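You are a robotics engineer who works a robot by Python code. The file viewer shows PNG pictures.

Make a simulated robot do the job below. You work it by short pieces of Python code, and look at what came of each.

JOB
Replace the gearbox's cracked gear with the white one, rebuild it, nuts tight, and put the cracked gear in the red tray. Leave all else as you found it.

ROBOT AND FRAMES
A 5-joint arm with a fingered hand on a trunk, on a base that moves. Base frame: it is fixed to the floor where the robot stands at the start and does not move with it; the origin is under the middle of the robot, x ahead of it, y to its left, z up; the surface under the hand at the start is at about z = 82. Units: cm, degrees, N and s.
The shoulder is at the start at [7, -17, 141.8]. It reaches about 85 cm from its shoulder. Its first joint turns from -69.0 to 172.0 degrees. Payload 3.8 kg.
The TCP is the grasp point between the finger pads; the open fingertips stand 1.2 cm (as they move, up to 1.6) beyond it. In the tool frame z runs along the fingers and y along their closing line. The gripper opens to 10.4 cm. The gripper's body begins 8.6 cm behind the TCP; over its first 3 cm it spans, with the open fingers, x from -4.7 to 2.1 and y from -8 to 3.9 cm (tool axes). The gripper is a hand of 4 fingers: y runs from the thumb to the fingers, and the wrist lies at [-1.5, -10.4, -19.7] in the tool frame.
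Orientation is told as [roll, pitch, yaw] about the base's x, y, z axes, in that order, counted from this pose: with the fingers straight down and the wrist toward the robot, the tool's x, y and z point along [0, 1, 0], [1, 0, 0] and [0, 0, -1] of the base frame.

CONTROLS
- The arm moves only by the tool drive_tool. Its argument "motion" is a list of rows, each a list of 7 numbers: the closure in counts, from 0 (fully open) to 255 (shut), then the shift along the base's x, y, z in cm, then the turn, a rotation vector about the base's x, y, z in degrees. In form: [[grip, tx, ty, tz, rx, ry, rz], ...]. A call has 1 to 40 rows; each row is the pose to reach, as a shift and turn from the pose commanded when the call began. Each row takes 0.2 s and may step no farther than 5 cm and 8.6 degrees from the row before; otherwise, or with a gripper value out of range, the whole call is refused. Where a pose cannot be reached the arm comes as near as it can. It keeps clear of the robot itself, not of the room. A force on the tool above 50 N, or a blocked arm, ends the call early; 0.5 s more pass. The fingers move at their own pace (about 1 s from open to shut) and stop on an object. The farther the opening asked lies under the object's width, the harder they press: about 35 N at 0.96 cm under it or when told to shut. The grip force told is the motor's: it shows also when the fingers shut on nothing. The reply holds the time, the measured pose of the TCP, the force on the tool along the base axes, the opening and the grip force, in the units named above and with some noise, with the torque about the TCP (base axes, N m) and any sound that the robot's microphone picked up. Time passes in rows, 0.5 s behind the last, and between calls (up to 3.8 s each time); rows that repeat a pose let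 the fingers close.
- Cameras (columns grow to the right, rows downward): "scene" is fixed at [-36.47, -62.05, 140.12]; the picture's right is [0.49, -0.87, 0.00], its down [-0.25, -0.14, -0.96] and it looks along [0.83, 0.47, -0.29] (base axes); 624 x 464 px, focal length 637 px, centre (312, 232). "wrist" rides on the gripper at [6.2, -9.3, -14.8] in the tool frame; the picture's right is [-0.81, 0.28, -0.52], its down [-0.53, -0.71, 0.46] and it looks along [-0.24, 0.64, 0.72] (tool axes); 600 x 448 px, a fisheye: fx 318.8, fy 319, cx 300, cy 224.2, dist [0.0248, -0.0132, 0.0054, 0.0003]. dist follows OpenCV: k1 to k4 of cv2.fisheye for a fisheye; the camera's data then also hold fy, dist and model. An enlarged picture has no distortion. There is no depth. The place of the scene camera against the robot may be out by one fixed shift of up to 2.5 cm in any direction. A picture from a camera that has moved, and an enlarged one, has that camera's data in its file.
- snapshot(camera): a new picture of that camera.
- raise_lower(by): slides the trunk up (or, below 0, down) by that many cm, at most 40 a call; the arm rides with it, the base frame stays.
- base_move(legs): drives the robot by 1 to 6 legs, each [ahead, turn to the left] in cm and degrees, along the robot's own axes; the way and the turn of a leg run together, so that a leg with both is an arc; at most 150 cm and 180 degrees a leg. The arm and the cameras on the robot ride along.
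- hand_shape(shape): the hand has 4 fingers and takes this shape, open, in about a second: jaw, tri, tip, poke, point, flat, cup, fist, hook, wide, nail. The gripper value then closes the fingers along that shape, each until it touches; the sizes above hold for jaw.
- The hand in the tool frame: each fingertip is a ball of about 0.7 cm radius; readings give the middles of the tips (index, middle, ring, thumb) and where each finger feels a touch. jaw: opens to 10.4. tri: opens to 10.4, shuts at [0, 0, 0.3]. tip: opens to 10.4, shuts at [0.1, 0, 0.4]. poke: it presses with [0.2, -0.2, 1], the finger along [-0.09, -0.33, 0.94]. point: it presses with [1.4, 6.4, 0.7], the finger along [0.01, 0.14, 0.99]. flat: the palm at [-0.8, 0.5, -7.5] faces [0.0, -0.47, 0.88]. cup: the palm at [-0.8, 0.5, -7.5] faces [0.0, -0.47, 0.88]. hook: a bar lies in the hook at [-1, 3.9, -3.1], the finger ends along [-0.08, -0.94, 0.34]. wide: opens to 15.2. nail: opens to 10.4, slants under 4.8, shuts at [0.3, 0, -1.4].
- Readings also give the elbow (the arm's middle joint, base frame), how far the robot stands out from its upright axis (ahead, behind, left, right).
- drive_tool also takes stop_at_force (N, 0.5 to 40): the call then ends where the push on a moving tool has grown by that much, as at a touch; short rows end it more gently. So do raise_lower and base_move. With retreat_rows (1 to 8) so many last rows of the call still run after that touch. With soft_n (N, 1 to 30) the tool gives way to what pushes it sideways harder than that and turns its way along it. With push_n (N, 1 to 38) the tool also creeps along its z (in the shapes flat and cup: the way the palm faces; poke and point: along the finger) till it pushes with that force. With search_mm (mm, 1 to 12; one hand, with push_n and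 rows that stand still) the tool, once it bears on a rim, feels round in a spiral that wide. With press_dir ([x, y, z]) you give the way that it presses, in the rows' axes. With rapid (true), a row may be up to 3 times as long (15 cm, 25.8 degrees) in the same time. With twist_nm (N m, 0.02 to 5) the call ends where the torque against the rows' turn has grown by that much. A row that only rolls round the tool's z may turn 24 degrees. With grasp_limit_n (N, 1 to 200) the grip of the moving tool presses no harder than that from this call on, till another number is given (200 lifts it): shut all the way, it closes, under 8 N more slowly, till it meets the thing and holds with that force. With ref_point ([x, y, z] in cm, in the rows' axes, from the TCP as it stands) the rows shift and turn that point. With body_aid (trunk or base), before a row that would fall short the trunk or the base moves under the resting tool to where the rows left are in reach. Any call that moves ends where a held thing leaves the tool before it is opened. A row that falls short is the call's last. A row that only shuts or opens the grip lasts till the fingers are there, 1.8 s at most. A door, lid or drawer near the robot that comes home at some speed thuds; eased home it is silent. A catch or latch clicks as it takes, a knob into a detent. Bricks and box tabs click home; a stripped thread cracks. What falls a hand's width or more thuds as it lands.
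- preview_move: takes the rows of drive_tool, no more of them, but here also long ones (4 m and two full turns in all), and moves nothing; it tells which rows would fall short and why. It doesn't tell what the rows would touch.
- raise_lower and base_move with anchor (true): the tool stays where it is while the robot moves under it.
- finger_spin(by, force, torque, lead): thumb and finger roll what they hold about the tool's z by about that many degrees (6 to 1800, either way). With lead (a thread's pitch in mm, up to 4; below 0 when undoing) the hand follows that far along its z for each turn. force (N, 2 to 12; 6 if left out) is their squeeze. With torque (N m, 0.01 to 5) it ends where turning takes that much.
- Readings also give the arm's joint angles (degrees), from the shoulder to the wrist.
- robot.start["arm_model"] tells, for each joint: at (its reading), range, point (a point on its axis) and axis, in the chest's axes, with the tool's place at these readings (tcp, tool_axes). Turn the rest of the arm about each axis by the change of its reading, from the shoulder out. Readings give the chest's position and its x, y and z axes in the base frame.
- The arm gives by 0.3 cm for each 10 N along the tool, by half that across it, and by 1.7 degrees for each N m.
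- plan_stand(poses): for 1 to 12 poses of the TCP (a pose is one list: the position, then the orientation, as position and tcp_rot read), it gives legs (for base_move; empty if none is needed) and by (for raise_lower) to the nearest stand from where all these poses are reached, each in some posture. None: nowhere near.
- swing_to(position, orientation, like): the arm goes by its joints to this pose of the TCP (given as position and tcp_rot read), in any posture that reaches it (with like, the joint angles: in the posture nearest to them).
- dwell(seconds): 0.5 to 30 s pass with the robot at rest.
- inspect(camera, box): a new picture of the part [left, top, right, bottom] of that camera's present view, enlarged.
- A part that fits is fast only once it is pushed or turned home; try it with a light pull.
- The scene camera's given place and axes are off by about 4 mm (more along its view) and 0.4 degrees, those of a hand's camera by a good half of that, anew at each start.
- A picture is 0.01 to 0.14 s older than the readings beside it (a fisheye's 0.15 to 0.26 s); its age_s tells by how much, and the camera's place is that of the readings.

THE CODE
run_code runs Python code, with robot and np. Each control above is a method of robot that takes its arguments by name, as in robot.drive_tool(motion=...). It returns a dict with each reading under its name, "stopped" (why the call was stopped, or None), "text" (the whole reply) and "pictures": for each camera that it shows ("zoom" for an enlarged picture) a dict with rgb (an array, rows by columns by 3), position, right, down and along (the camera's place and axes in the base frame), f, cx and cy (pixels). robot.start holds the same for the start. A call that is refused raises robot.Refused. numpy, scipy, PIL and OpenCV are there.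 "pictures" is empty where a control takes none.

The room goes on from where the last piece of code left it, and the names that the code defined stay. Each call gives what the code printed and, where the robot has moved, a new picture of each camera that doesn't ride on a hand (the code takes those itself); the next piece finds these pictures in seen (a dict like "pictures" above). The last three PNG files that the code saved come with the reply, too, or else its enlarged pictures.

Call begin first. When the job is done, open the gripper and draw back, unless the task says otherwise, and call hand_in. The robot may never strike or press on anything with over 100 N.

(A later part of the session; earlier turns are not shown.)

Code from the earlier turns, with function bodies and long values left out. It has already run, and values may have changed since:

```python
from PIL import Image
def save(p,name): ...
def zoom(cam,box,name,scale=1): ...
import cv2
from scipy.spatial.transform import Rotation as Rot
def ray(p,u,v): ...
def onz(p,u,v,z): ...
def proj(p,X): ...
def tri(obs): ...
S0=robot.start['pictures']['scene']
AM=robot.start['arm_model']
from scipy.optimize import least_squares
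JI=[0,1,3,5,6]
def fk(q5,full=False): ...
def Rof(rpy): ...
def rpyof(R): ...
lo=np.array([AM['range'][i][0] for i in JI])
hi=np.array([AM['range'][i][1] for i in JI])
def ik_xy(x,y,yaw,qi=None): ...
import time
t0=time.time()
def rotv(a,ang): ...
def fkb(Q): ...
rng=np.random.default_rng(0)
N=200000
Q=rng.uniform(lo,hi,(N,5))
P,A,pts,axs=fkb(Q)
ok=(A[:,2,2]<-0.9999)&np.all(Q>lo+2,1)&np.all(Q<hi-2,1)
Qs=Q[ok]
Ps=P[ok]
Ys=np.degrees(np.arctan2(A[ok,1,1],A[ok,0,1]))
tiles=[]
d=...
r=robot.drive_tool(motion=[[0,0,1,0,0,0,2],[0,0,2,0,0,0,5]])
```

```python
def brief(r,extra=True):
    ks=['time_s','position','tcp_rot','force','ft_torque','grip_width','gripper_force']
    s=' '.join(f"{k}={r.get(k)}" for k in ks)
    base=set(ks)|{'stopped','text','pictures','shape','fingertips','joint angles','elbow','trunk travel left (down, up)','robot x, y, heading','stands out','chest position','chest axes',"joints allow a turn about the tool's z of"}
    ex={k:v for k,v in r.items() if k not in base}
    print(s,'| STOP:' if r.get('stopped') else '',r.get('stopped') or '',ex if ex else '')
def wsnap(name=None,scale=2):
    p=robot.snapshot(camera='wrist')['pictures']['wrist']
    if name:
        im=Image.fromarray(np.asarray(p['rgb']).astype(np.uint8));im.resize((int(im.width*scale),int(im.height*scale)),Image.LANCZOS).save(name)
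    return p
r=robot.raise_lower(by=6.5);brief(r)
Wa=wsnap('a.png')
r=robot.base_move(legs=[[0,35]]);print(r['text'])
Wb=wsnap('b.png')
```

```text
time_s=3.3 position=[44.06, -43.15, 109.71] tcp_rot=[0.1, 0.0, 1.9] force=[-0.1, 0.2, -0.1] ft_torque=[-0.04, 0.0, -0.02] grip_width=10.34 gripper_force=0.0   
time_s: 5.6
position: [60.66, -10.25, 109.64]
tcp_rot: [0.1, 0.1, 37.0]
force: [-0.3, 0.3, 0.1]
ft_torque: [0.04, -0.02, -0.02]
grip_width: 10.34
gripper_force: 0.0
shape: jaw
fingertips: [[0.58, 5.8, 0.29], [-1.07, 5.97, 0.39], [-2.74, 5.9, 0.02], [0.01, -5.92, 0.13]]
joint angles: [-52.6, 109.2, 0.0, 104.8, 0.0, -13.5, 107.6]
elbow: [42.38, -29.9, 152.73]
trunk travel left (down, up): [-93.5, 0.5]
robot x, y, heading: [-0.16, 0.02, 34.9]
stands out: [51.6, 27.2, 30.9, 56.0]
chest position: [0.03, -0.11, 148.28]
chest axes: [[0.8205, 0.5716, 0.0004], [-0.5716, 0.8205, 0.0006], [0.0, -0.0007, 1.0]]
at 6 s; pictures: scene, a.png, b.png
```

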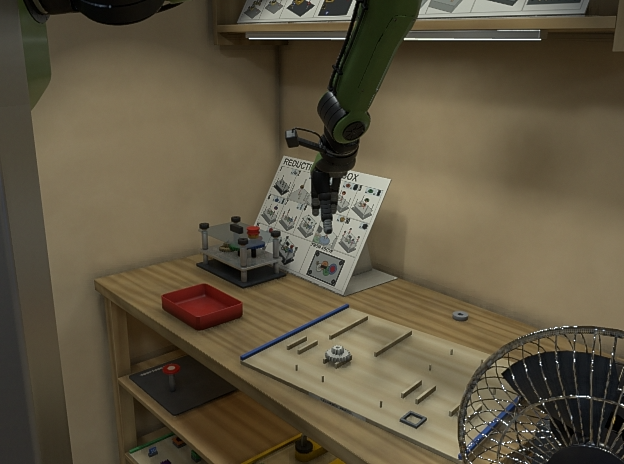

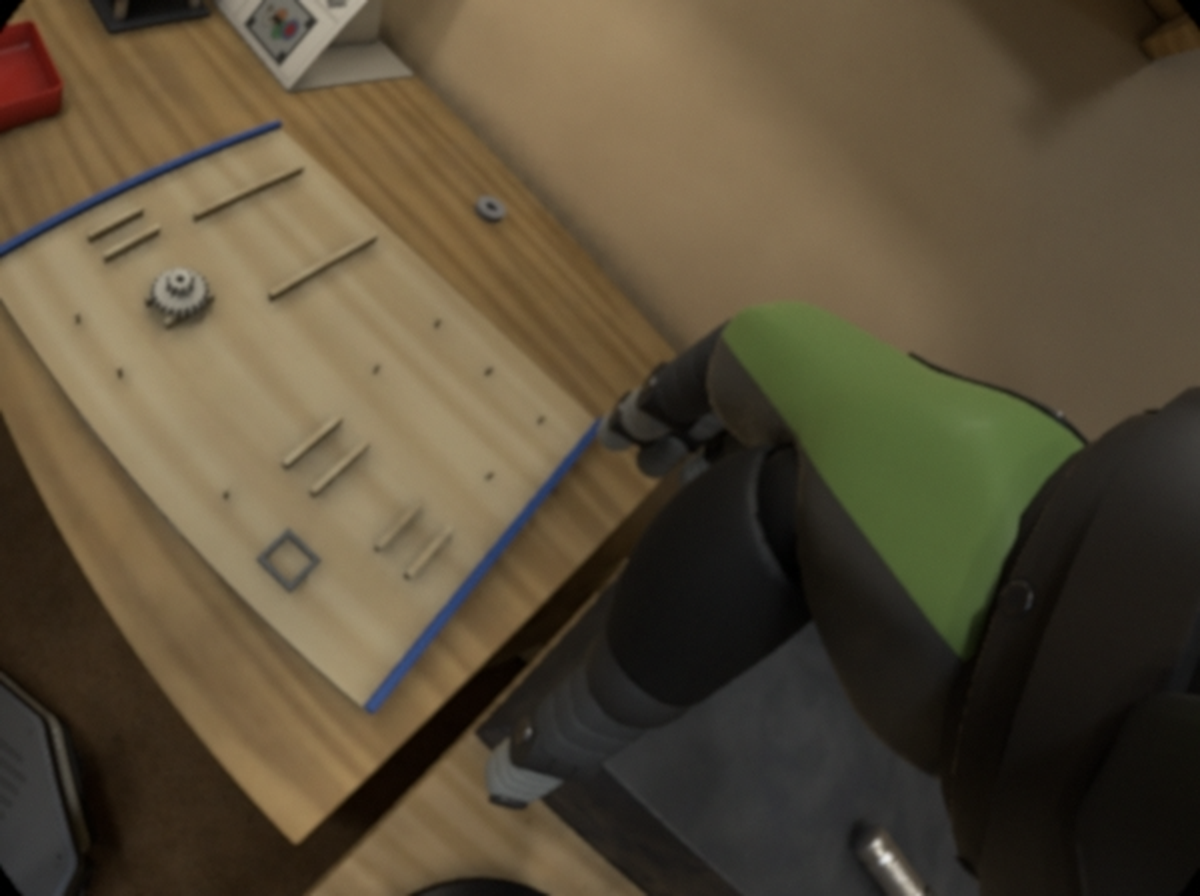

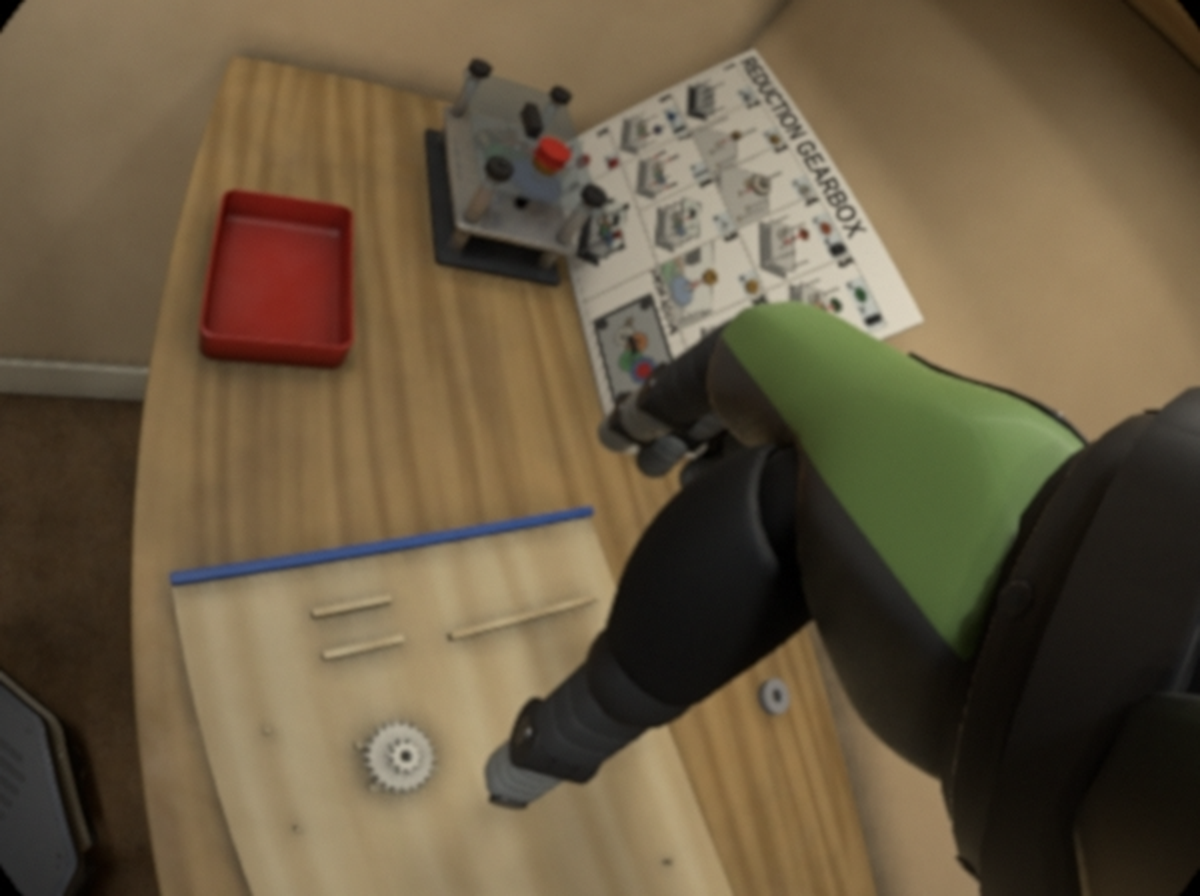

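```python
for n,(u,v,z) in dict(skirt1=(0,393,0),skirt2=(140,402,0),tc=(236,57,81.5),te1=(150,380,81.5),te2=(135,620,81.5),te3=(158,890,81.5),tl=(440,100,81.5),gb1=(427,131,82.3),gb2=(436,262,82.3),gb3=(558,283,82),base1=(55,720,25),base2=(88,850,25),sheetTL=(755,50,108),sheetTR=(922,320,108)).items():
    print(n,onz(Wb,u/2,v/2,z))
print(tri([(Wb,236/2,57/2),(S0,95,281)]),tri([(Wb,755/2,50/2),(S0,282,155.5)]),tri([(Wb,922/2,320/2),(S0,391,179)]))
print('white',tri([(Wb,405/2,755/2),(Wa,180/2,279/2)]),tri([(Wb,774/2,694/2),(Wa,490/2,206/2)]))
r=robot.base_move(legs=[[0,40]]);brief(r)
Wc=wsnap('a.png')
```

```text
skirt1 [26.212 75.317 -0.   ]
skirt2 [56.955 64.328  0.   ]
tc [68.865 59.956 81.5  ]
te1 [53.232 16.726 81.5  ]
te2 [47.433  0.073 81.5  ]
te3 [ 41.595 -15.579  81.5  ]
tl [94.189 51.313 81.5  ]
gb1 [88.758 43.436 82.3  ]
gb2 [81.3   23.081 82.3  ]
gb3 [94.647 19.061 82.   ]
base1 [27.615  4.971 25.   ]
base2 [ 24.418 -13.107  25.   ]
sheetTL [119.188  34.37  108.   ]
sheetTR [103.948  -5.351 108.   ]
(array([69.406, 62.039, 80.335]), [np.float64(0.086), np.float64(0.086)]) (array([152.536,  56.61 , 100.336]), [np.float64(0.568), np.float64(0.568)]) (array([101.242,  -5.57 , 108.59 ]), [np.float64(0.227), np.float64(0.227)])
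white (array([ 59.132, -14.341,  86.215]), [np.float64(0.089), np.float64(0.089)]) (array([ 91.134, -27.441,  83.301]), [np.float64(0.209), np.float64(0.209)])
time_s=8.0 position=[53.16, 31.27, 109.77] tcp_rot=[-0.1, 0.0, 77.0] force=[-0.5, -0.2, -0.7] ft_torque=[-0.02, 0.01, 0.0] grip_width=10.34 gripper_force=0.0
at 8 s; pictures: scene, a.png
```

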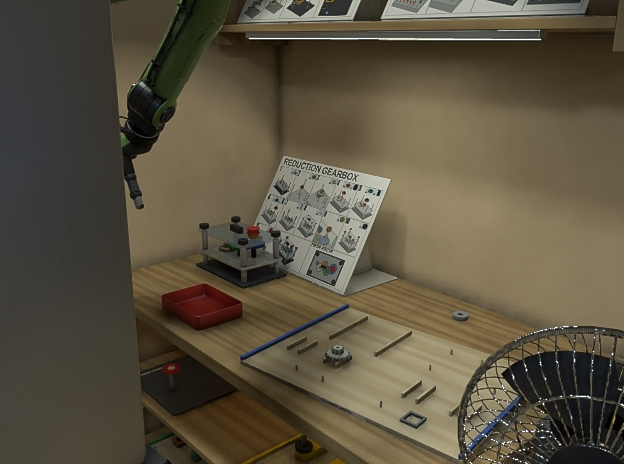

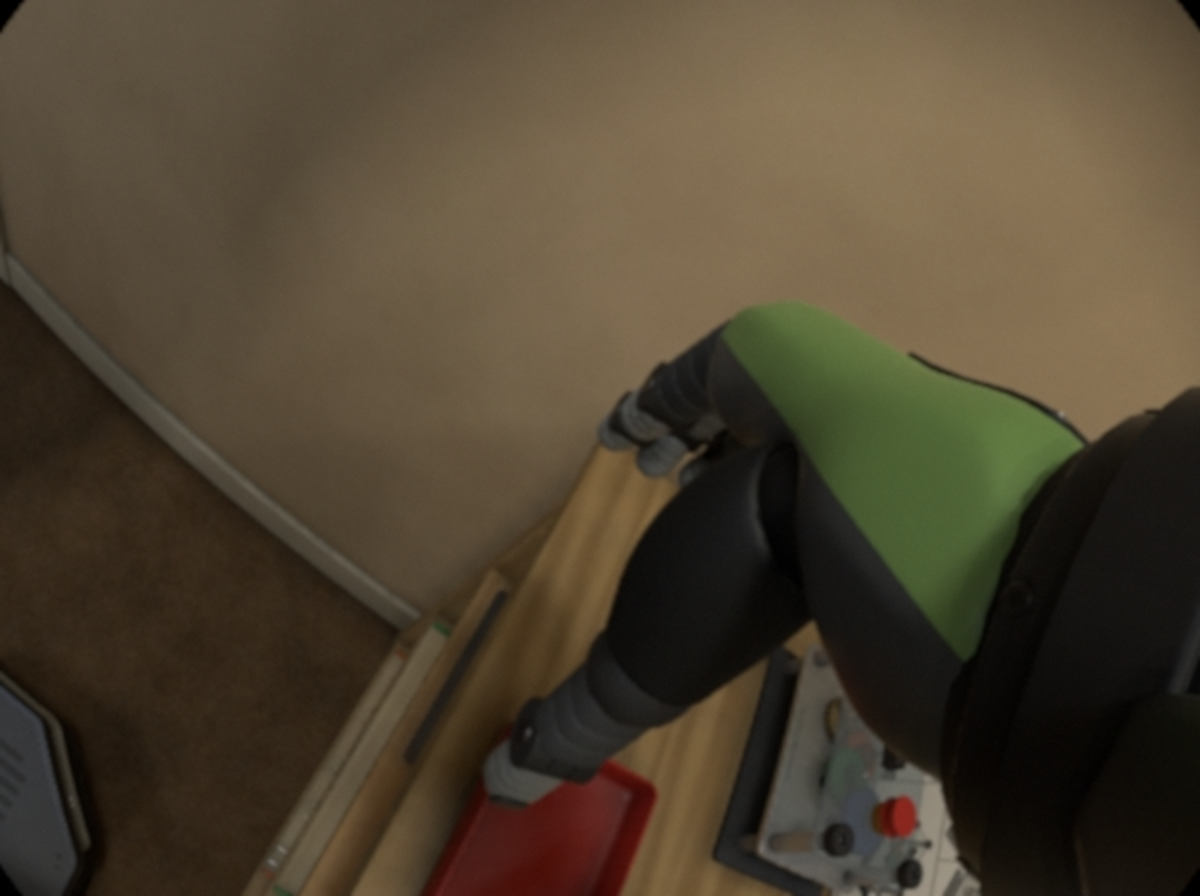

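```python
TH=np.radians(-19.45);Nn=np.array([np.cos(TH),np.sin(TH)]);Ll=np.array([-np.sin(TH),np.cos(TH)])
def nl(p): return np.array([np.dot(p[:2],Nn),np.dot(p[:2],Ll)]+list(p[2:]))
def xy(p): return np.r_[p[0]*Nn+p[1]*Ll,p[2:]]
for n,(u,v,z) in dict(corner=(10,283,0),leg=(398,632,0),sk=(200,470,0),sh=(250,885,10),sh2=(400,645,10),te=(352,893,81.5)).items(): print(n,nl(onz(Wc,u/2,v/2,z)))
for n,(u,v,z) in dict(t1=(228,192,85),t2=(352,210,85),t3=(348,352,85),t4=(203,343,85),gb1=(427,131,82.3),gb2=(436,262,82.3),gb3=(558,283,82),b1=(175,580,83),b2=(590,513,83),sheet=(606,412,82),te1=(150,380,81.5),te2=(135,620,81.5)).items(): print(n,nl(onz(Wb,u/2,v/2,z)))
def ik_dir(Pc,zdir=(0,0,-1),qi=(-30,0,70,-70,0)):
    zdir=np.array(zdir,float)
    def f(q):
        P,A=fk(q); return np.r_[P-Pc,30*(A[:,2]-zdir)]
    r=least_squares(f,np.clip(qi,lo+.1,hi-.1),bounds=(lo,hi),xtol=1e-10,ftol=1e-10)
    return r.x,np.sqrt(2*r.cost)
for Pc in [(35,-15.4,-40),(38,-15.4,-40),(40,-15.4,-35),(45,-15.4,-35),(64,-15.4,-35),(64,-15.4,-45),(64,-15.4,-50),(71,-15.4,-35),(71,-15.4,-42),(55,-15.4,-45),(64,-8,-42),(64,-23,-42),(50,-40,-42),(40,-45,-42),(27,-56,-42)]:
    q,e=ik_dir(np.array(Pc));P,A,pts=fk(q,True);print(Pc,q.round(1),round(e,3),'yaw',rpyof(A).round(1),'elbow',pts[2].round(1))
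L=[robot.dwell(seconds=0.5) for i in range(6)]
for r in L: print(r['position'],r['tcp_rot'],r['joint angles'],r['robot x, y, heading'],r['chest position'],r['chest axes'][0],r['force'])
for i in range(3):
    p=wsnap();print(p['position'],p['along'])
```

```text
corner [-74.87   79.954  -0.   ]
leg [45.897 79.005  0.   ]
sk [-6.097 80.043  0.   ]
sh [46.318 22.713 10.   ]
sh2 [46.586 73.788 10.   ]
te [44.594 34.786 81.5  ]
t1 [48.493 50.846 85.   ]
t2 [59.918 50.969 85.   ]
t3 [59.627 35.081 85.   ]
t4 [48.584 34.681 85.   ]
gb1 [69.229 70.512 82.3  ]
gb2 [68.975 48.836 82.3  ]
gb3 [82.899 49.489 82.   ]
b1 [47.541 18.101 83.   ]
b2 [79.643 22.928 83.   ]
sheet [84.831 33.726 82.   ]
te1 [44.625 33.497 81.5  ]
te2 [44.702 15.863 81.5  ]
(35, -15.4, -40) [-18.3  -0.1 141.1 -85.8  -0.1] 0.0 yaw [-0.  0.  0.] elbow [ -0.9 -16.9 -33.2]
(38, -15.4, -40) [-12.6  -0.1 136.9 -87.2  -0.1] 0.0 yaw [-0.  0.  0.] elbow [  2.5 -16.9 -33.8]
(40, -15.4, -35) [  -3.1   -0.1  140.3 -100.2   -0.1] 0.0 yaw [-0.  0.  0.] elbow [  8.1 -16.9 -34.1]
(45, -15.4, -35) [  4.7  -0.  131.3 -98.9  -0. ] 0.0 yaw [0. 0. 0.] elbow [ 12.7 -16.9 -33.6]
(64, -15.4, -35) [ 32.3  -0.   88.2 -83.5   0. ] 0.0 yaw [-0.  0.  0.] elbow [ 27.6 -16.9 -27.1]
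(64, -15.4, -45) [ 27.4  -0.   75.5 -66.    0. ] 0.0 yaw [ 0. -0.  0.] elbow [ 25.3 -16.9 -28.8]
(64, -15.4, -50) [ 27.1  -0.   66.1 -56.1   0. ] 0.0 yaw [0. 0. 0.] elbow [ 25.1 -16.9 -28.9]
(71, -15.4, -35) [ 44.5  -0.   65.4 -72.9   0. ] 0.0 yaw [-0. -0.  0.] elbow [ 32.9 -16.9 -22.1]
(71, -15.4, -42) [ 42.4  -0.   55.2 -60.6   0. ] 0.0 yaw [-0. -0.  0.] elbow [ 32.1 -16.9 -23.1]
(55, -15.4, -45) [ 12.1  -0.   98.7 -73.8  -0. ] 0.0 yaw [0. 0. 0.] elbow [ 17.  -16.9 -32.6]
(64, -8, -42) [ 29.5  -7.1  77.6 -70.8 -10.3] 0.0 yaw [ 0.  -0.  11.8] elbow [ 26.2 -12.7 -27.9]
(64, -23, -42) [ 28.4   7.3  79.5 -71.5  10.8] 0.0 yaw [  0.    0.  -12.1] elbow [ 25.6 -21.3 -28.2]
(50, -40, -42) [  9.3  29.4 100.1 -86.8  53.8] 0.0 yaw [ -0.    0.  -52.7] elbow [ 14.7 -33.6 -28.7]
(40, -45, -42) [   1.9   37.   105.5 -108.1   90.2] 0.0 yaw [  0.   -0.  -91.7] elbow [ 10.9 -37.4 -27. ]
(27, -56, -42) [-66.   92.1 106.5 -51.  142.5] 5.494 yaw [ -0.1  -5.  -57.9] elbow [  9.4 -50.9  -2.2]
[53.16, 31.26, 109.78] [-0.1, 0.0, 76.9] [-52.6, 109.2, 0.0, 104.7, 0.0, -13.4, 107.6] [0.2, 0.04, 74.7] [0.14, -0.01, 148.28] [0.26, 0.9656, 0.0002] [0.2, -0.4, 0.9]
[53.15, 31.28, 109.78] [-0.1, 0.0, 76.9] [-52.6, 109.2, 0.0, 104.7, 0.0, -13.4, 107.6] [0.19, 0.04, 74.7] [0.13, 0.01, 148.28] [0.26, 0.9656, 0.0] [-1.0, 0.0, -0.3]
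[53.14, 31.29, 109.78] [-0.1, 0.0, 76.9] [-52.6, 109.2, 0.0, 104.7, 0.0, -13.4, 107.6] [0.19, 0.04, 74.7] [0.12, 0.02, 148.28] [0.2599, 0.9656, 0.0] [-0.7, 0.3, 0.0]
[53.14, 31.29, 109.78] [-0.1, 0.0, 76.9] [-52.6, 109.2, 0.0, 104.7, 0.0, -13.4, 107.6] [0.19, 0.04, 74.7] [0.12, 0.02, 148.28] [0.2598, 0.9657, 0.0] [-0.4, -0.1, -0.2]
[53.14, 31.29, 109.77] [-0.1, 0.0, 76.9] [-52.6, 109.2, 0.0, 104.7, 0.0, -13.4, 107.6] [0.19, 0.04, 74.7] [0.13, 0.02, 148.28] [0.2599, 0.9656, 0.0] [0.3, -0.3, 0.4]
[53.14, 31.29, 109.77] [-0.1, 0.0, 76.9] [-52.6, 109.2, 0.0, 104.7, 0.0, -13.4, 107.6] [0.19, 0.04, 74.7] [0.13, 0.02, 148.28] [0.2599, 0.9656, 0.0] [0.4, -0.5, -0.7]
[ 44.94  23.74 124.47] [ 0.383  0.573 -0.725]
[ 44.94  23.74 124.47] [ 0.383  0.573 -0.725]
[ 44.94  23.74 124.47] [ 0.383  0.573 -0.725]
at 11 s; pictures: scene
```

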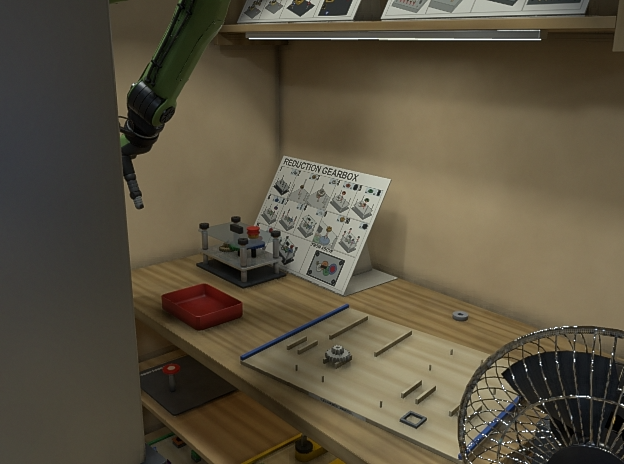

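```python
ST={}
def upd(r):
    global ST
    if 'position' in r: ST=r
    return r
def chest(r=None):
    r=r or ST
    ax=np.array(r['chest axes'],float).T
    u,s,vt=np.linalg.svd(ax);return np.array(r['chest position'],float),u@vt
def c2b(p): c,R=chest();return c+R@np.array(p,float)
def b2c(p): c,R=chest();return R.T@(np.array(p,float)-c)
def q7(q): return [float(q[0]),float(q[1]),0.,float(q[2]),0.,float(q[3]),float(q[4])]
def qnow(): return np.array(ST['joint angles'])[JI]
upd(L[-1])
def swing_q(q):
    P,A=fk(q);c,R=chest()
    r=robot.swing_to(position=[float(v) for v in c+R@P],orientation=[float(v) for v in rpyof(R@A)],like=q7(q));upd(r);return r
q,e=ik_dir(np.array([41,-15.4,-36]))
try:
    r=swing_q(q);print(r['text'])
except robot.Refused as ex: print(ex)
```

```text
time_s: 15.6
position: [25.61, 35.68, 112.28]
tcp_rot: [-0.2, -0.2, 75.1]
force: [-0.4, 0.4, -0.1]
ft_torque: [0.01, -0.01, 0.01]
grip_width: 10.37
gripper_force: 0.0
shape: jaw
fingertips: [[0.58, 5.8, 0.29], [-1.07, 5.97, 0.39], [-2.74, 5.9, 0.02], [0.01, -5.92, 0.13]]
joint angles: [-2.4, 0.1, 0.0, 137.5, 0.0, -98.0, -0.2]
elbow: [18.62, 3.69, 114.01]
trunk travel left (down, up): [-93.5, 0.5]
robot x, y, heading: [0.19, 0.04, 74.7]
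stands out: [48.7, 27.2, 30.9, 30.9]
chest position: [-0.03, -0.08, 148.0]
chest axes: [[0.2599, 0.9656, 0.0001], [-0.9656, 0.2599, 0.0001], [0.0001, -0.0001, 1.0]]
at 16 s; pictures: scene
```

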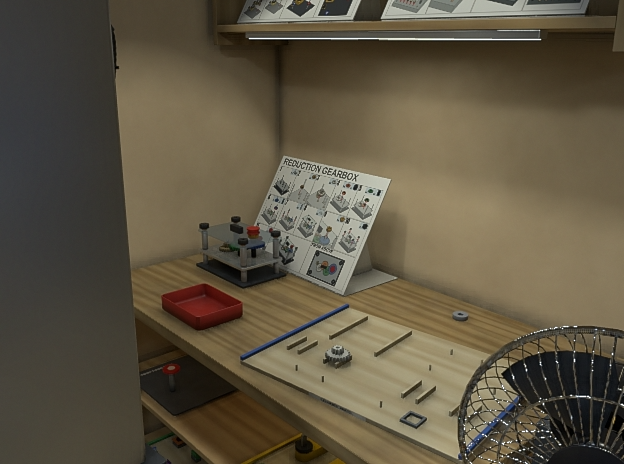

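```python
Wd=wsnap('a.png')
zoom('wrist',[0,300,200,448],'b.png',2)
zoom('scene',[0,230,312,464],'c.png',2)
```

```text
at 16 s; pictures: a.png, b.png, c.png
```

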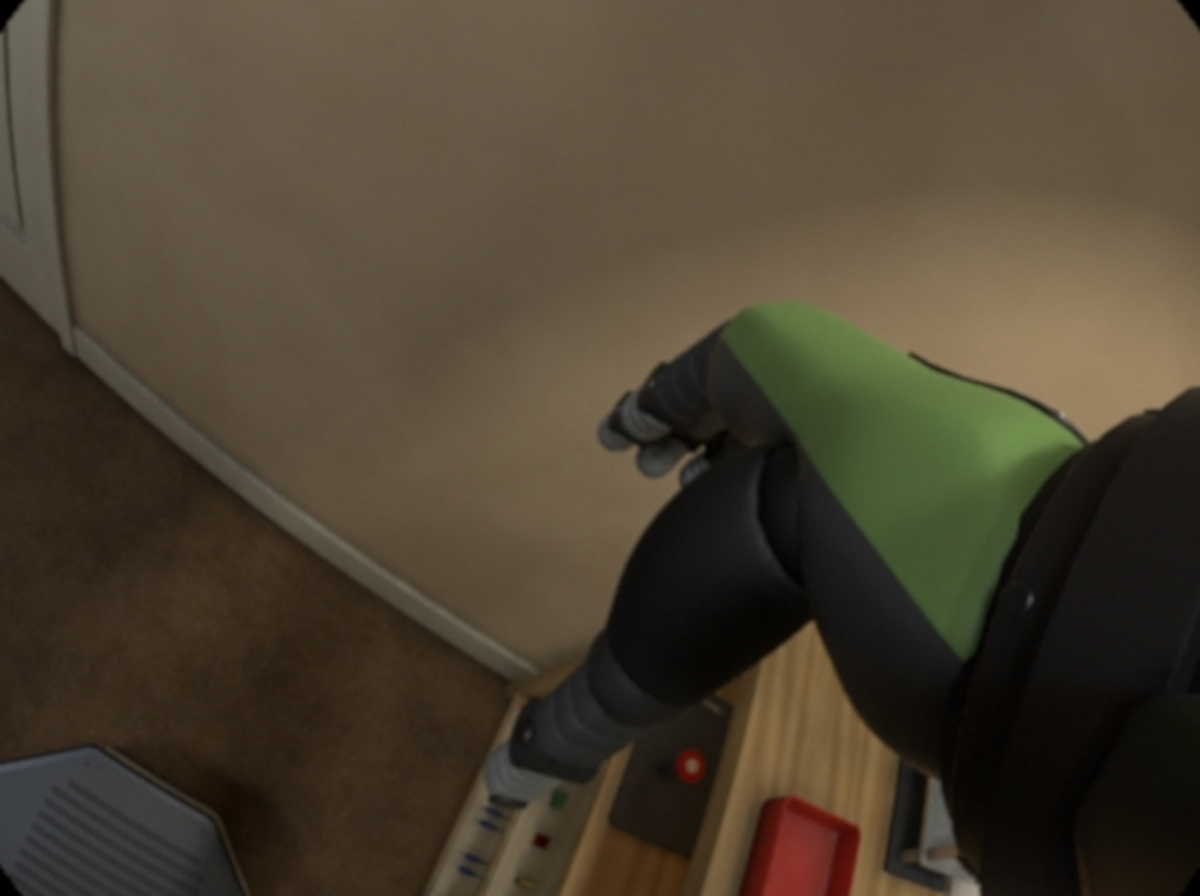

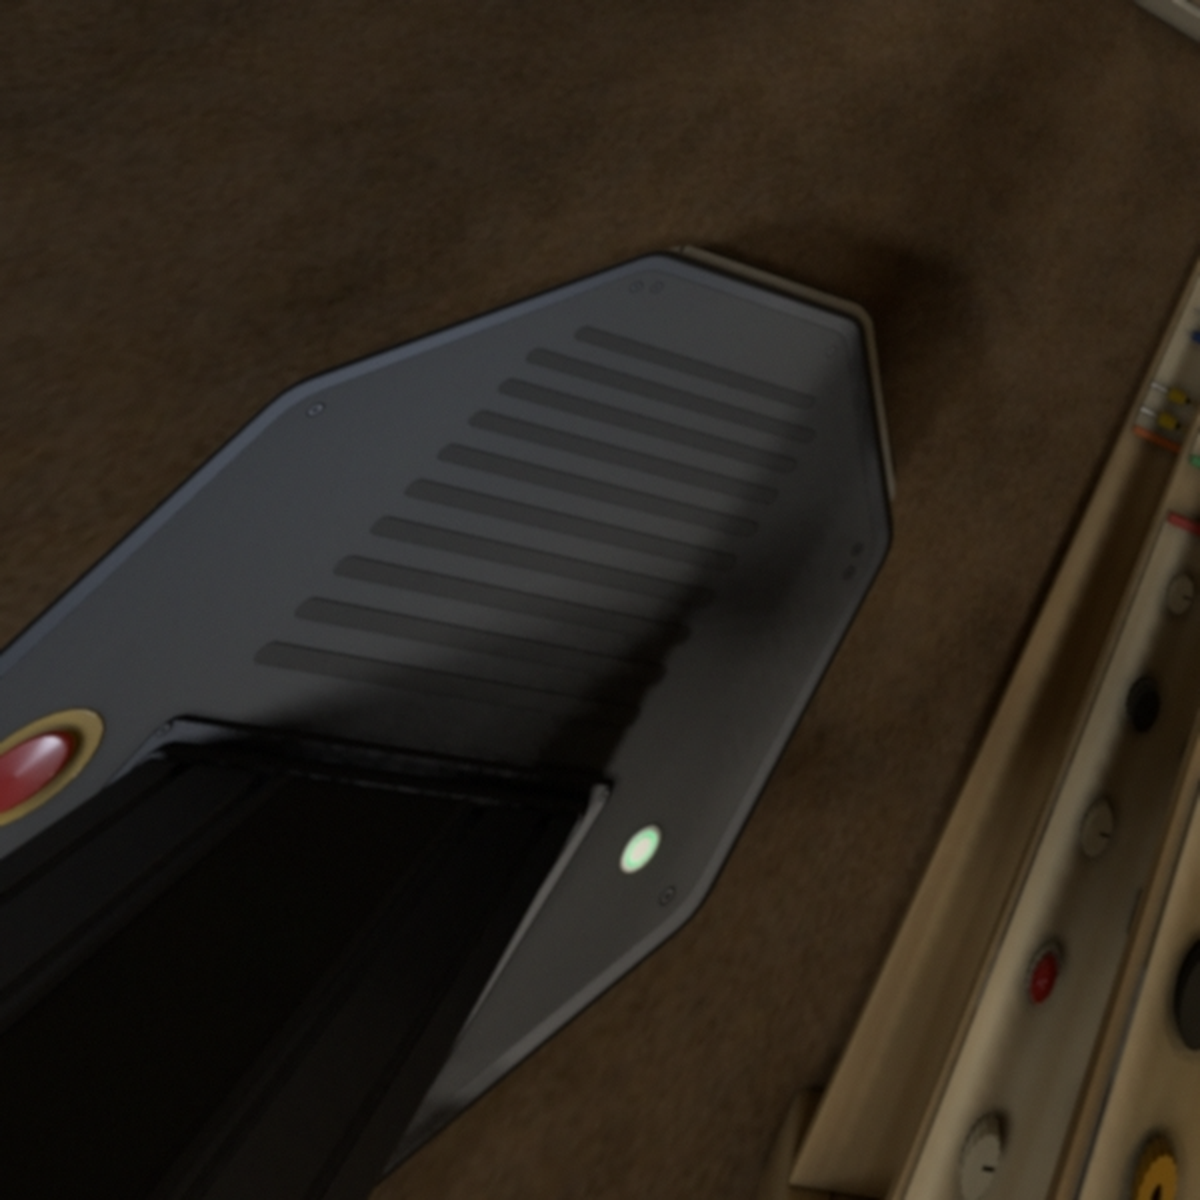

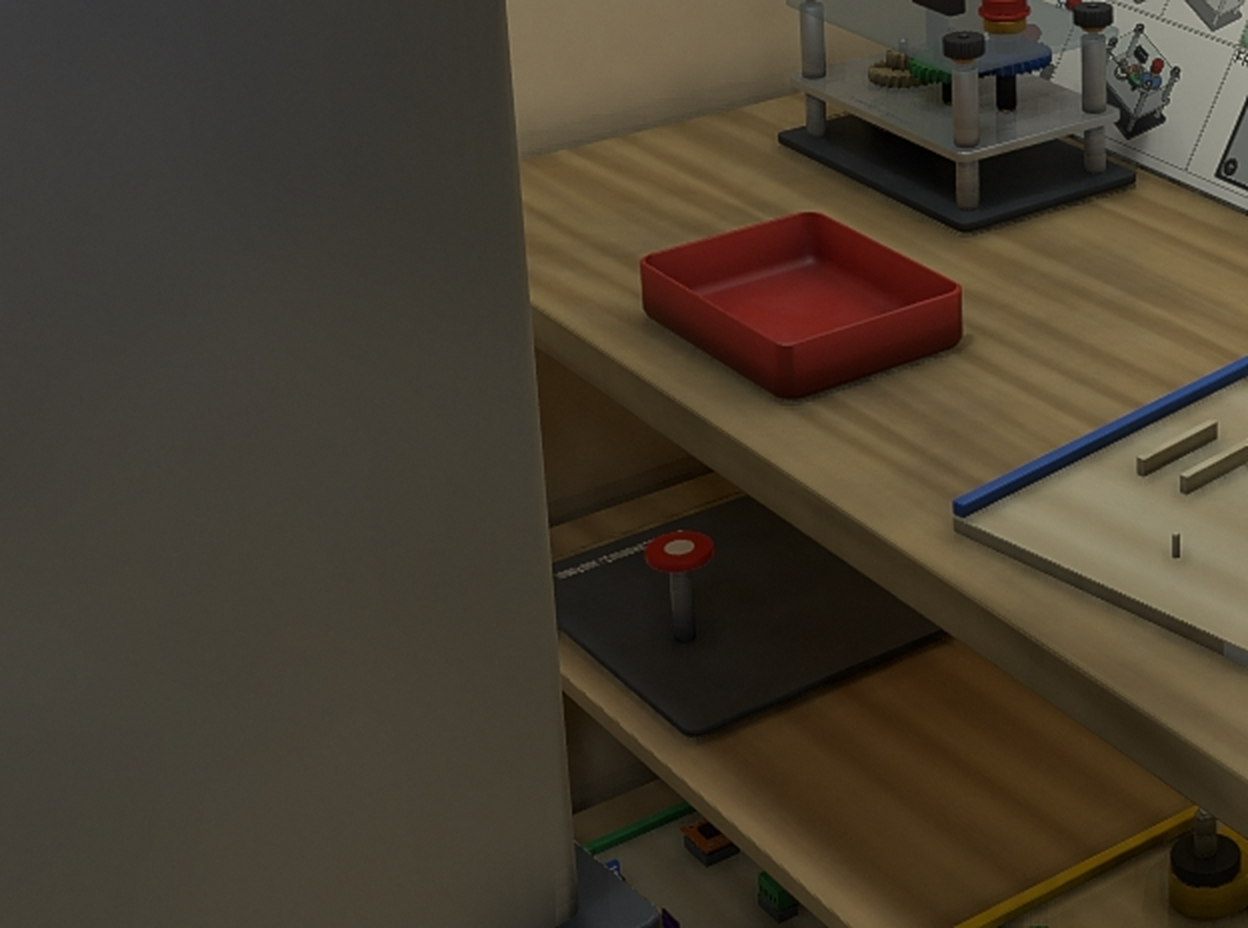

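```python
Z=robot.inspect(camera='wrist',box=[0,300,200,448])['pictures']['zoom']
print({k:v for k,v in Z.items() if k!='rgb'},Z['rgb'].shape)
X,e=tri([(Z,858/2,320/2),(Wc,47/2,722/2)]);print(X,e,b2c(X))
X2,e=tri([(Z,890/2,540/2),(Wc,82/2,858/2)]);print(X2,e,b2c(X2))
for zz in (X[2],20,25):
  print(zz)
  for u,v in [(285,390),(660,254),(690,246),(868,308),(890,540),(705,905)]:
    p=b2c(onz(Z,u/2,v/2,zz));print(p[:2],np.hypot(*p[:2]))
```

```text
{'position': array([ 17.24,  28.28, 127.11]), 'right': array([0.852, 0.058, 0.521]), 'down': array([ 0.334, -0.826, -0.454]), 'along': array([ 0.404,  0.561, -0.723]), 'f': 316.7, 'cx': 678.9, 'cy': -79.2, 'age_s': 0.195} (600, 600, 3)
[16.197 20.911 22.783] [np.float64(0.313), np.float64(0.313)] [  24.476  -10.227 -125.218]
[26.423  4.096 25.333] [np.float64(0.657), np.float64(0.657)] [  10.898  -24.472 -122.665]
22.783131314740626
[ 8.988 25.017] 26.583216884249765
[23.901 10.013] 25.91358716865431
[25.222  8.289] 26.54891410509208
[ 25.349 -10.448] 27.41817257160839
[  9.685 -24.922] 26.737478646185302
[-11.082 -25.528] 27.82951623166593
20
[ 8.378 25.933] 27.252909175514606
[23.688 10.529] 25.92261164134604
[25.044  8.758] 26.53166500109284
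[ 25.175 -10.479] 27.26904934062467
[  9.093 -25.338] 26.92049353875317
[-12.228 -25.961] 28.696200718187946
25
[ 9.475 24.288] 26.07072195077953
[24.07   9.603] 25.914981406555132
[25.363  7.915] 26.569428302538835
[ 25.488 -10.424] 27.53718782148879
[ 10.157 -24.59 ] 26.604890528835746
[-10.169 -25.183] 27.15891335665738
at 16 s; pictures: 061_zoom.png
```

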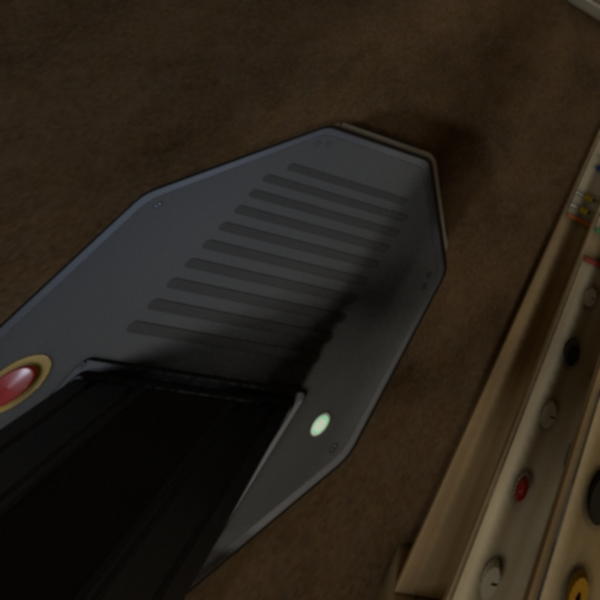

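```python
def where():
    c,R=chest();h=np.degrees(np.arctan2(R[1,0],R[0,0]))
    print('base nl',nl(c).round(2),'head(table)',round(h+19.45,2),'reading',ST['robot x, y, heading'],'tcp nl',nl(ST['position']).round(2),'q',qnow())
r=upd(robot.base_move(legs=[[0,2.3],[14,0],[20,-38]]));brief(r);where()
wsnap('a.png');
```

```text
time_s=19.3 position=[54.79, 44.59, 112.38] tcp_rot=[0.1, 0.0, 39.1] force=[-0.7, 0.1, 1.2] ft_torque=[0.03, -0.02, -0.01] grip_width=10.37 gripper_force=0.0   
base nl [  2.36  33.22 148.14] head(table) 58.83 reading [13.23, 30.66, 39.3] tcp nl [ 36.82  60.29 112.38] q [ -2.5   0.  137.5 -98.1   0.2]
at 19 s; pictures: scene, a.png
```

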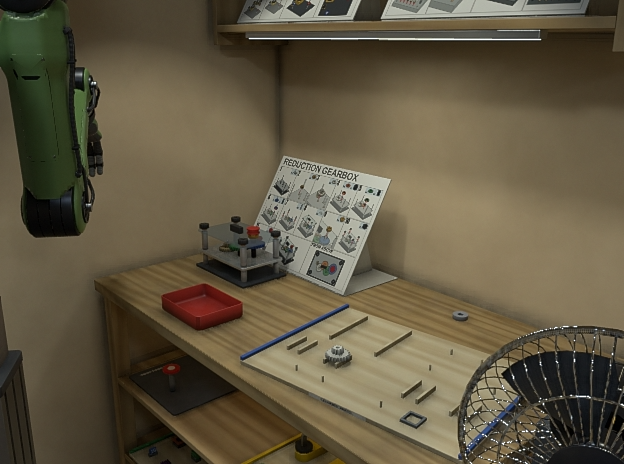

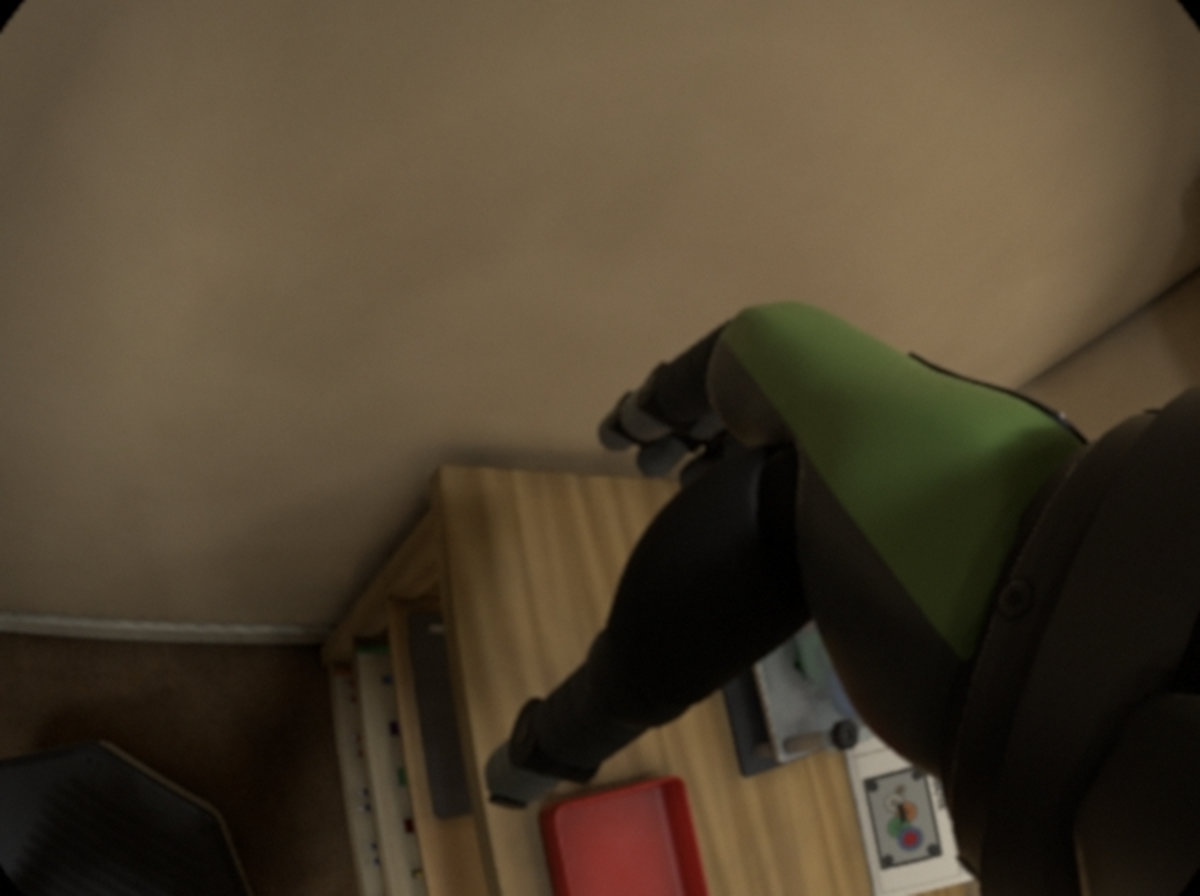

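```python
r=upd(robot.base_move(legs=[[16.2,-31]]));brief(r);where()
r=upd(robot.hand_shape(shape='tip'));print(r['text'])
We=wsnap('a.png');
```

```text
time_s=21.7 position=[70.79, 27.48, 112.27] tcp_rot=[0.1, 0.0, 7.9] force=[0.1, 0.2, 0.4] ft_torque=[-0.01, 0.0, 0.03] grip_width=10.37 gripper_force=0.1   
base nl [ 14.24  44.11 148.11] head(table) 27.56 reading [27.66, 36.88, 7.9] tcp nl [ 57.6   49.48 112.27] q [ -2.6   0.  137.7 -98.    0.2]
time_s: 22.6
position: [70.67, 27.41, 112.28]
tcp_rot: [0.1, -0.1, 7.9]
force: [-0.2, 0.6, 0.9]
ft_torque: [0.03, -0.01, -0.01]
grip_width: 9.78
gripper_force: 0.0
shape: tip
fingertips: [[-0.05, 5.76, 0.22], [-0.94, -0.27, -4.23], [-2.59, -0.7, -5.17], [0.01, -5.92, 0.13]]
joint angles: [-2.6, 0.0, 0.0, 137.7, 0.0, -98.0, 0.2]
elbow: [38.74, 21.73, 114.09]
trunk travel left (down, up): [-93.3, 0.7]
robot x, y, heading: [27.66, 36.88, 7.9]
stands out: [47.7, 27.2, 30.9, 30.9]
chest position: [28.12, 37.12, 148.12]
chest axes: [[0.9901, 0.1404, 0.0001], [-0.1404, 0.9901, 0.0001], [-0.0001, -0.0001, 1.0]]
at 23 s; pictures: scene, a.png
```

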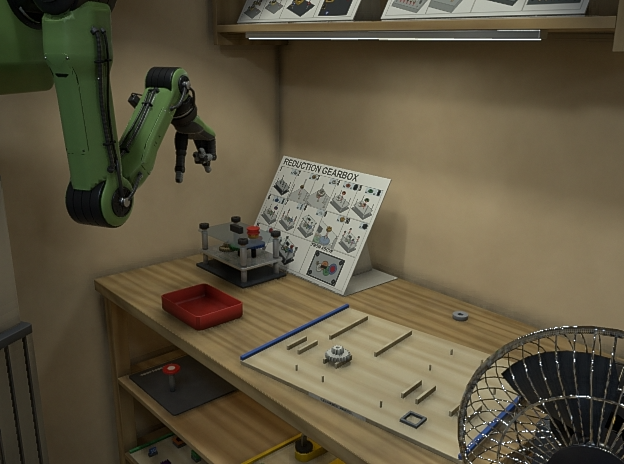

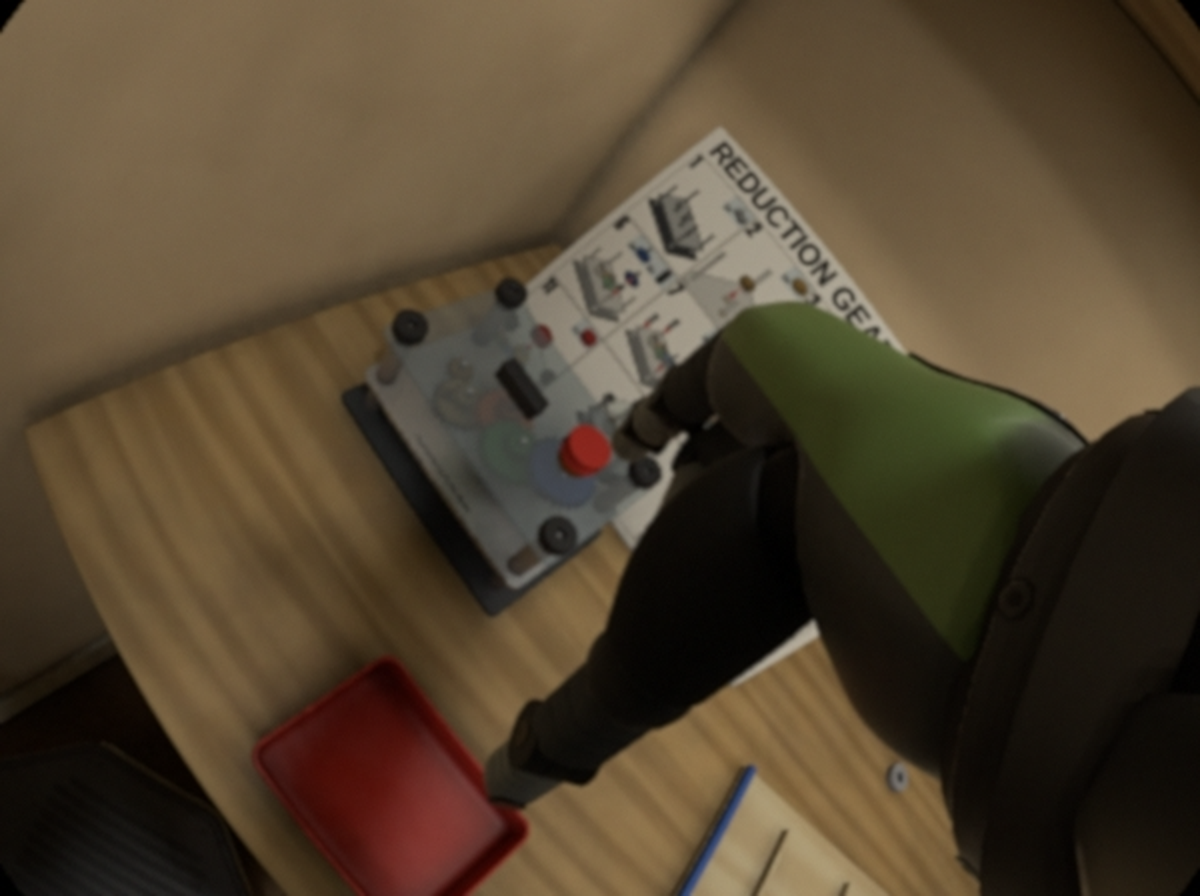

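```python
GRIP=0
LOG=[]
def cur_pose(r=None):
    r=r or ST
    return np.array(r['position'],float),Rof(r['tcp_rot'])
def plan_rows(dP,zdir=None,step=2.0,grip=None,n=None,q_start=None,via=None):
    """rows along the arm's manifold; dP = shift in base frame from the present commanded pose"""
    c,R=chest();q=qnow().astype(float) if q_start is None else q_start
    P0,A0=fk(q);z0=A0[:,2]
    z1=z0 if zdir is None else R.T@np.array(zdir,float)/np.linalg.norm(zdir)
    dPc=R.T@np.array(dP,float)
    q1,e=ik_dir(P0+dPc,z1,q);A1=fk(q1)[1]
    ang=np.degrees(np.linalg.norm(Rot.from_matrix(A1@A0.T).as_rotvec()))
    n=n or max(1,int(np.ceil(max(np.linalg.norm(dP)/step,ang/(2.0*step+1)))))
    rows=[]
    for i in range(1,n+1):
        s=i/n;z=z0*(1-s)+z1*s;z/=np.linalg.norm(z)
        q,e=ik_dir(P0+dPc*s,z,q)
        if e>0.05: raise RuntimeError(f'unreachable {e:.2f} at row {i} q={q}')
        P,A=fk(q)
        rv=np.degrees(R@Rot.from_matrix(A@A0.T).as_rotvec())
        rows.append([float(GRIP if grip is None else grip)]+[float(v) for v in np.r_[R@(P-P0),rv]])
    return rows
def drive(rows,**kw):
    r=upd(robot.drive_tool(motion=rows,**kw));LOG.append(r if not r.get('pictures') else {k:v for k,v in r.items() if k!='pictures'});return r
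def rel(dP,zdir=None,step=2.0,hold=1,**kw):
    rows=plan_rows(dP,zdir,step)
    rows+= [rows[-1]]*min(hold,40-len(rows))
    return drive(rows,**kw)
def show(r=None):
    r=r or ST
    brief(r);print('   nl',nl(r['position']).round(2),'q',np.array(r['joint angles'])[JI])
def chk():
    P,A=fk(qnow());c,R=chest();print('   model-read',(c+R@P-np.array(ST['position'])).round(2),(rpyof(R@A)-np.array(ST['tcp_rot'])).round(2),'chest',c)
p0=np.array(ST['position']);chk()
for d in ([8,0,0],[0,0,-5],[0,5,0],[0,-5,0],[0,0.3,0],[0,-0.3,0]):
    p=np.array(ST['position']);r=rel(d);show();print('   moved',np.array(r['position'])-p);chk()
```

```text
model-read [0.21 0.21 0.09] [ 0.01 -0.02  0.01] chest [ 28.12  37.12 148.12]
time_s=26.1 position=[78.78, 27.39, 112.27] tcp_rot=[0.1, -0.1, 5.3] force=[-0.2, -0.8, 0.3] ft_torque=[0.02, -0.03, -0.01] grip_width=9.77 gripper_force=0.1   
   nl [ 65.16  52.06 112.27] q [  9.4   1.8 123.  -95.4   3.2]
   moved [ 8.11 -0.02 -0.01]
   model-read [0.08 0.21 0.09] [ 0.04  0.03 -0.06] chest [ 28.1   37.11 148.12]
time_s=27.3 position=[78.83, 27.47, 107.17] tcp_rot=[0.1, 0.0, 5.3] force=[0.0, 0.3, 0.4] ft_torque=[-0.01, 0.0, 0.0] grip_width=9.77 gripper_force=0.1   
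   nl [ 65.18  52.15 107.17] q [  4.8   1.8 117.  -84.9   3.3]
   moved [ 0.05  0.08 -5.1 ]
   model-read [0.07 0.08 0.09] [ 0.08  0.04 -0.  ] chest [ 28.12  37.12 148.12]
time_s=28.6 position=[78.74, 32.49, 107.48] tcp_rot=[0.1, 0.0, 15.9] force=[0.4, 0.3, -0.8] ft_torque=[0.0, -0.01, 0.03] grip_width=9.77 gripper_force=0.2   
   nl [ 63.43  56.86 107.48] q [  6.5  -5.6 114.9 -84.8  -9. ]
   moved [-0.09  5.02  0.31]
   model-read [ 0.17  0.17 -0.11] [ 0.06 -0.    0.03] chest [ 28.14  37.1  148.12]
time_s=29.8 position=[78.73, 27.43, 107.17] tcp_rot=[0.1, 0.0, 5.4] force=[0.4, -0.5, 0.2] ft_torque=[-0.03, 0.0, -0.02] grip_width=9.77 gripper_force=0.1   
   nl [ 65.1   52.08 107.17] q [  4.7   1.7 117.1 -84.9   3.1]
   moved [-0.01 -5.06 -0.31]
   model-read [0.11 0.14 0.07] [0.08 0.05 0.07] chest [ 28.13  37.07 148.12]
time_s=30.5 position=[78.65, 27.84, 107.19] tcp_rot=[0.2, 0.0, 6.1] force=[-0.9, 0.3, 0.1] ft_torque=[-0.01, -0.05, -0.02] grip_width=9.77 gripper_force=0.1   
   nl [ 64.89  52.44 107.19] q [  4.8   1.3 117.1 -85.    2.5]
   moved [-0.08  0.41  0.02]
   model-read [0.18 0.06 0.1 ] [-0.02  0.07 -0.12] chest [ 28.14  37.15 148.12]
time_s=31.0 position=[78.63, 27.52, 107.21] tcp_rot=[0.2, 0.0, 5.5] force=[0.4, 0.3, 0.3] ft_torque=[0.0, -0.03, 0.0] grip_width=9.77 gripper_force=0.1   
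   nl [ 64.98  52.13 107.21] q [  4.7   1.6 117.2 -85.    3. ]
   moved [-0.02 -0.32  0.02]
   model-read [0.18 0.15 0.07] [0.   0.06 0.06] chest [ 28.14  37.11 148.12]
at 31 s; pictures: scene
```

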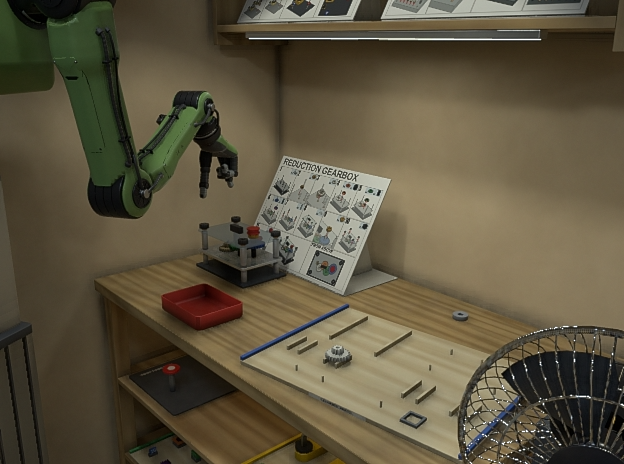

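```python
def goto(Pn,zdir=(0,0,-1),step=2.0,tol=None,tries=3,**kw):
    """Pn in table coords (n,l,z)"""
    T=xy(np.array(Pn,float))
    r=rel(T-np.array(ST['position']),zdir,step,**kw)
    if tol:
        for i in range(tries):
            d=T-np.array(ST['position'])
            if np.abs(d).max()<tol or r.get('stopped'): break
            r=rel(d,zdir,step,**kw)
    return r
def wz(Xn,half=50,name=None,scale=2,cam='wrist'):
    """zoom on a point given in table coords"""
    if cam=='wrist':
        p=wsnap();W,H=600,448
    else: p=S0;W,H=624,464
    u,v=proj(p,xy(np.array(Xn,float)))[0]
    hx=half if cam=='wrist' else half*624/464
    u=np.clip(u,hx,W-hx);v=np.clip(v,half,H-half)
    box=[int(round(u-hx)),int(round(v-half)),int(round(u+hx)),int(round(v+half))]
    z=robot.inspect(camera=cam,box=box)['pictures']['zoom'];z['st']={k:v for k,v in ST.items() if k not in('pictures','text')}
    if name:
        im=Image.fromarray(np.asarray(z['rgb']).astype(np.uint8))
        im.resize((int(im.width*scale),int(im.height*scale)),Image.LANCZOS).save(name)
    return z
V={}
V['a']=wz([76,60,91],110,'a.png')
print({k:v for k,v in V['a'].items() if k not in('rgb','st')},V['a']['rgb'].shape)
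goto([70,47,104]);show()
V['b']=wz([76,60,91],130,'b.png')
goto([60,58,103]);show()
V['c']=wz([76,60,91],110,'c.png')
```

```text
{'position': array([ 68.87,  32.83, 122.11]), 'right': array([ 0.353, -0.782,  0.514]), 'down': array([-0.66 , -0.597, -0.455]), 'along': array([ 0.663, -0.179, -0.727]), 'f': 761.8, 'cx': 458.8, 'cy': 297.6, 'age_s': 0.21} (600, 600, 3)
time_s=35.2 position=[81.72, 20.93, 104.15] tcp_rot=[-0.2, -0.2, -7.0] force=[0.1, -0.5, 0.6] ft_torque=[-0.03, 0.01, 0.0] grip_width=9.77 gripper_force=0.1   
   nl [ 70.09  46.95 104.15] q [  5.8  10.6 107.9 -78.   17.4]
time_s=37.9 position=[75.95, 34.79, 102.91] tcp_rot=[0.1, -0.3, 20.6] force=[0.6, 0.0, -0.3] ft_torque=[0.0, 0.02, 0.0] grip_width=9.77 gripper_force=0.0   
   nl [ 60.03  58.09 102.91] q [ -0.1  -9.4 112.7 -76.3 -15.6]
at 38 s; pictures: scene, a.png, b.png, c.png
```

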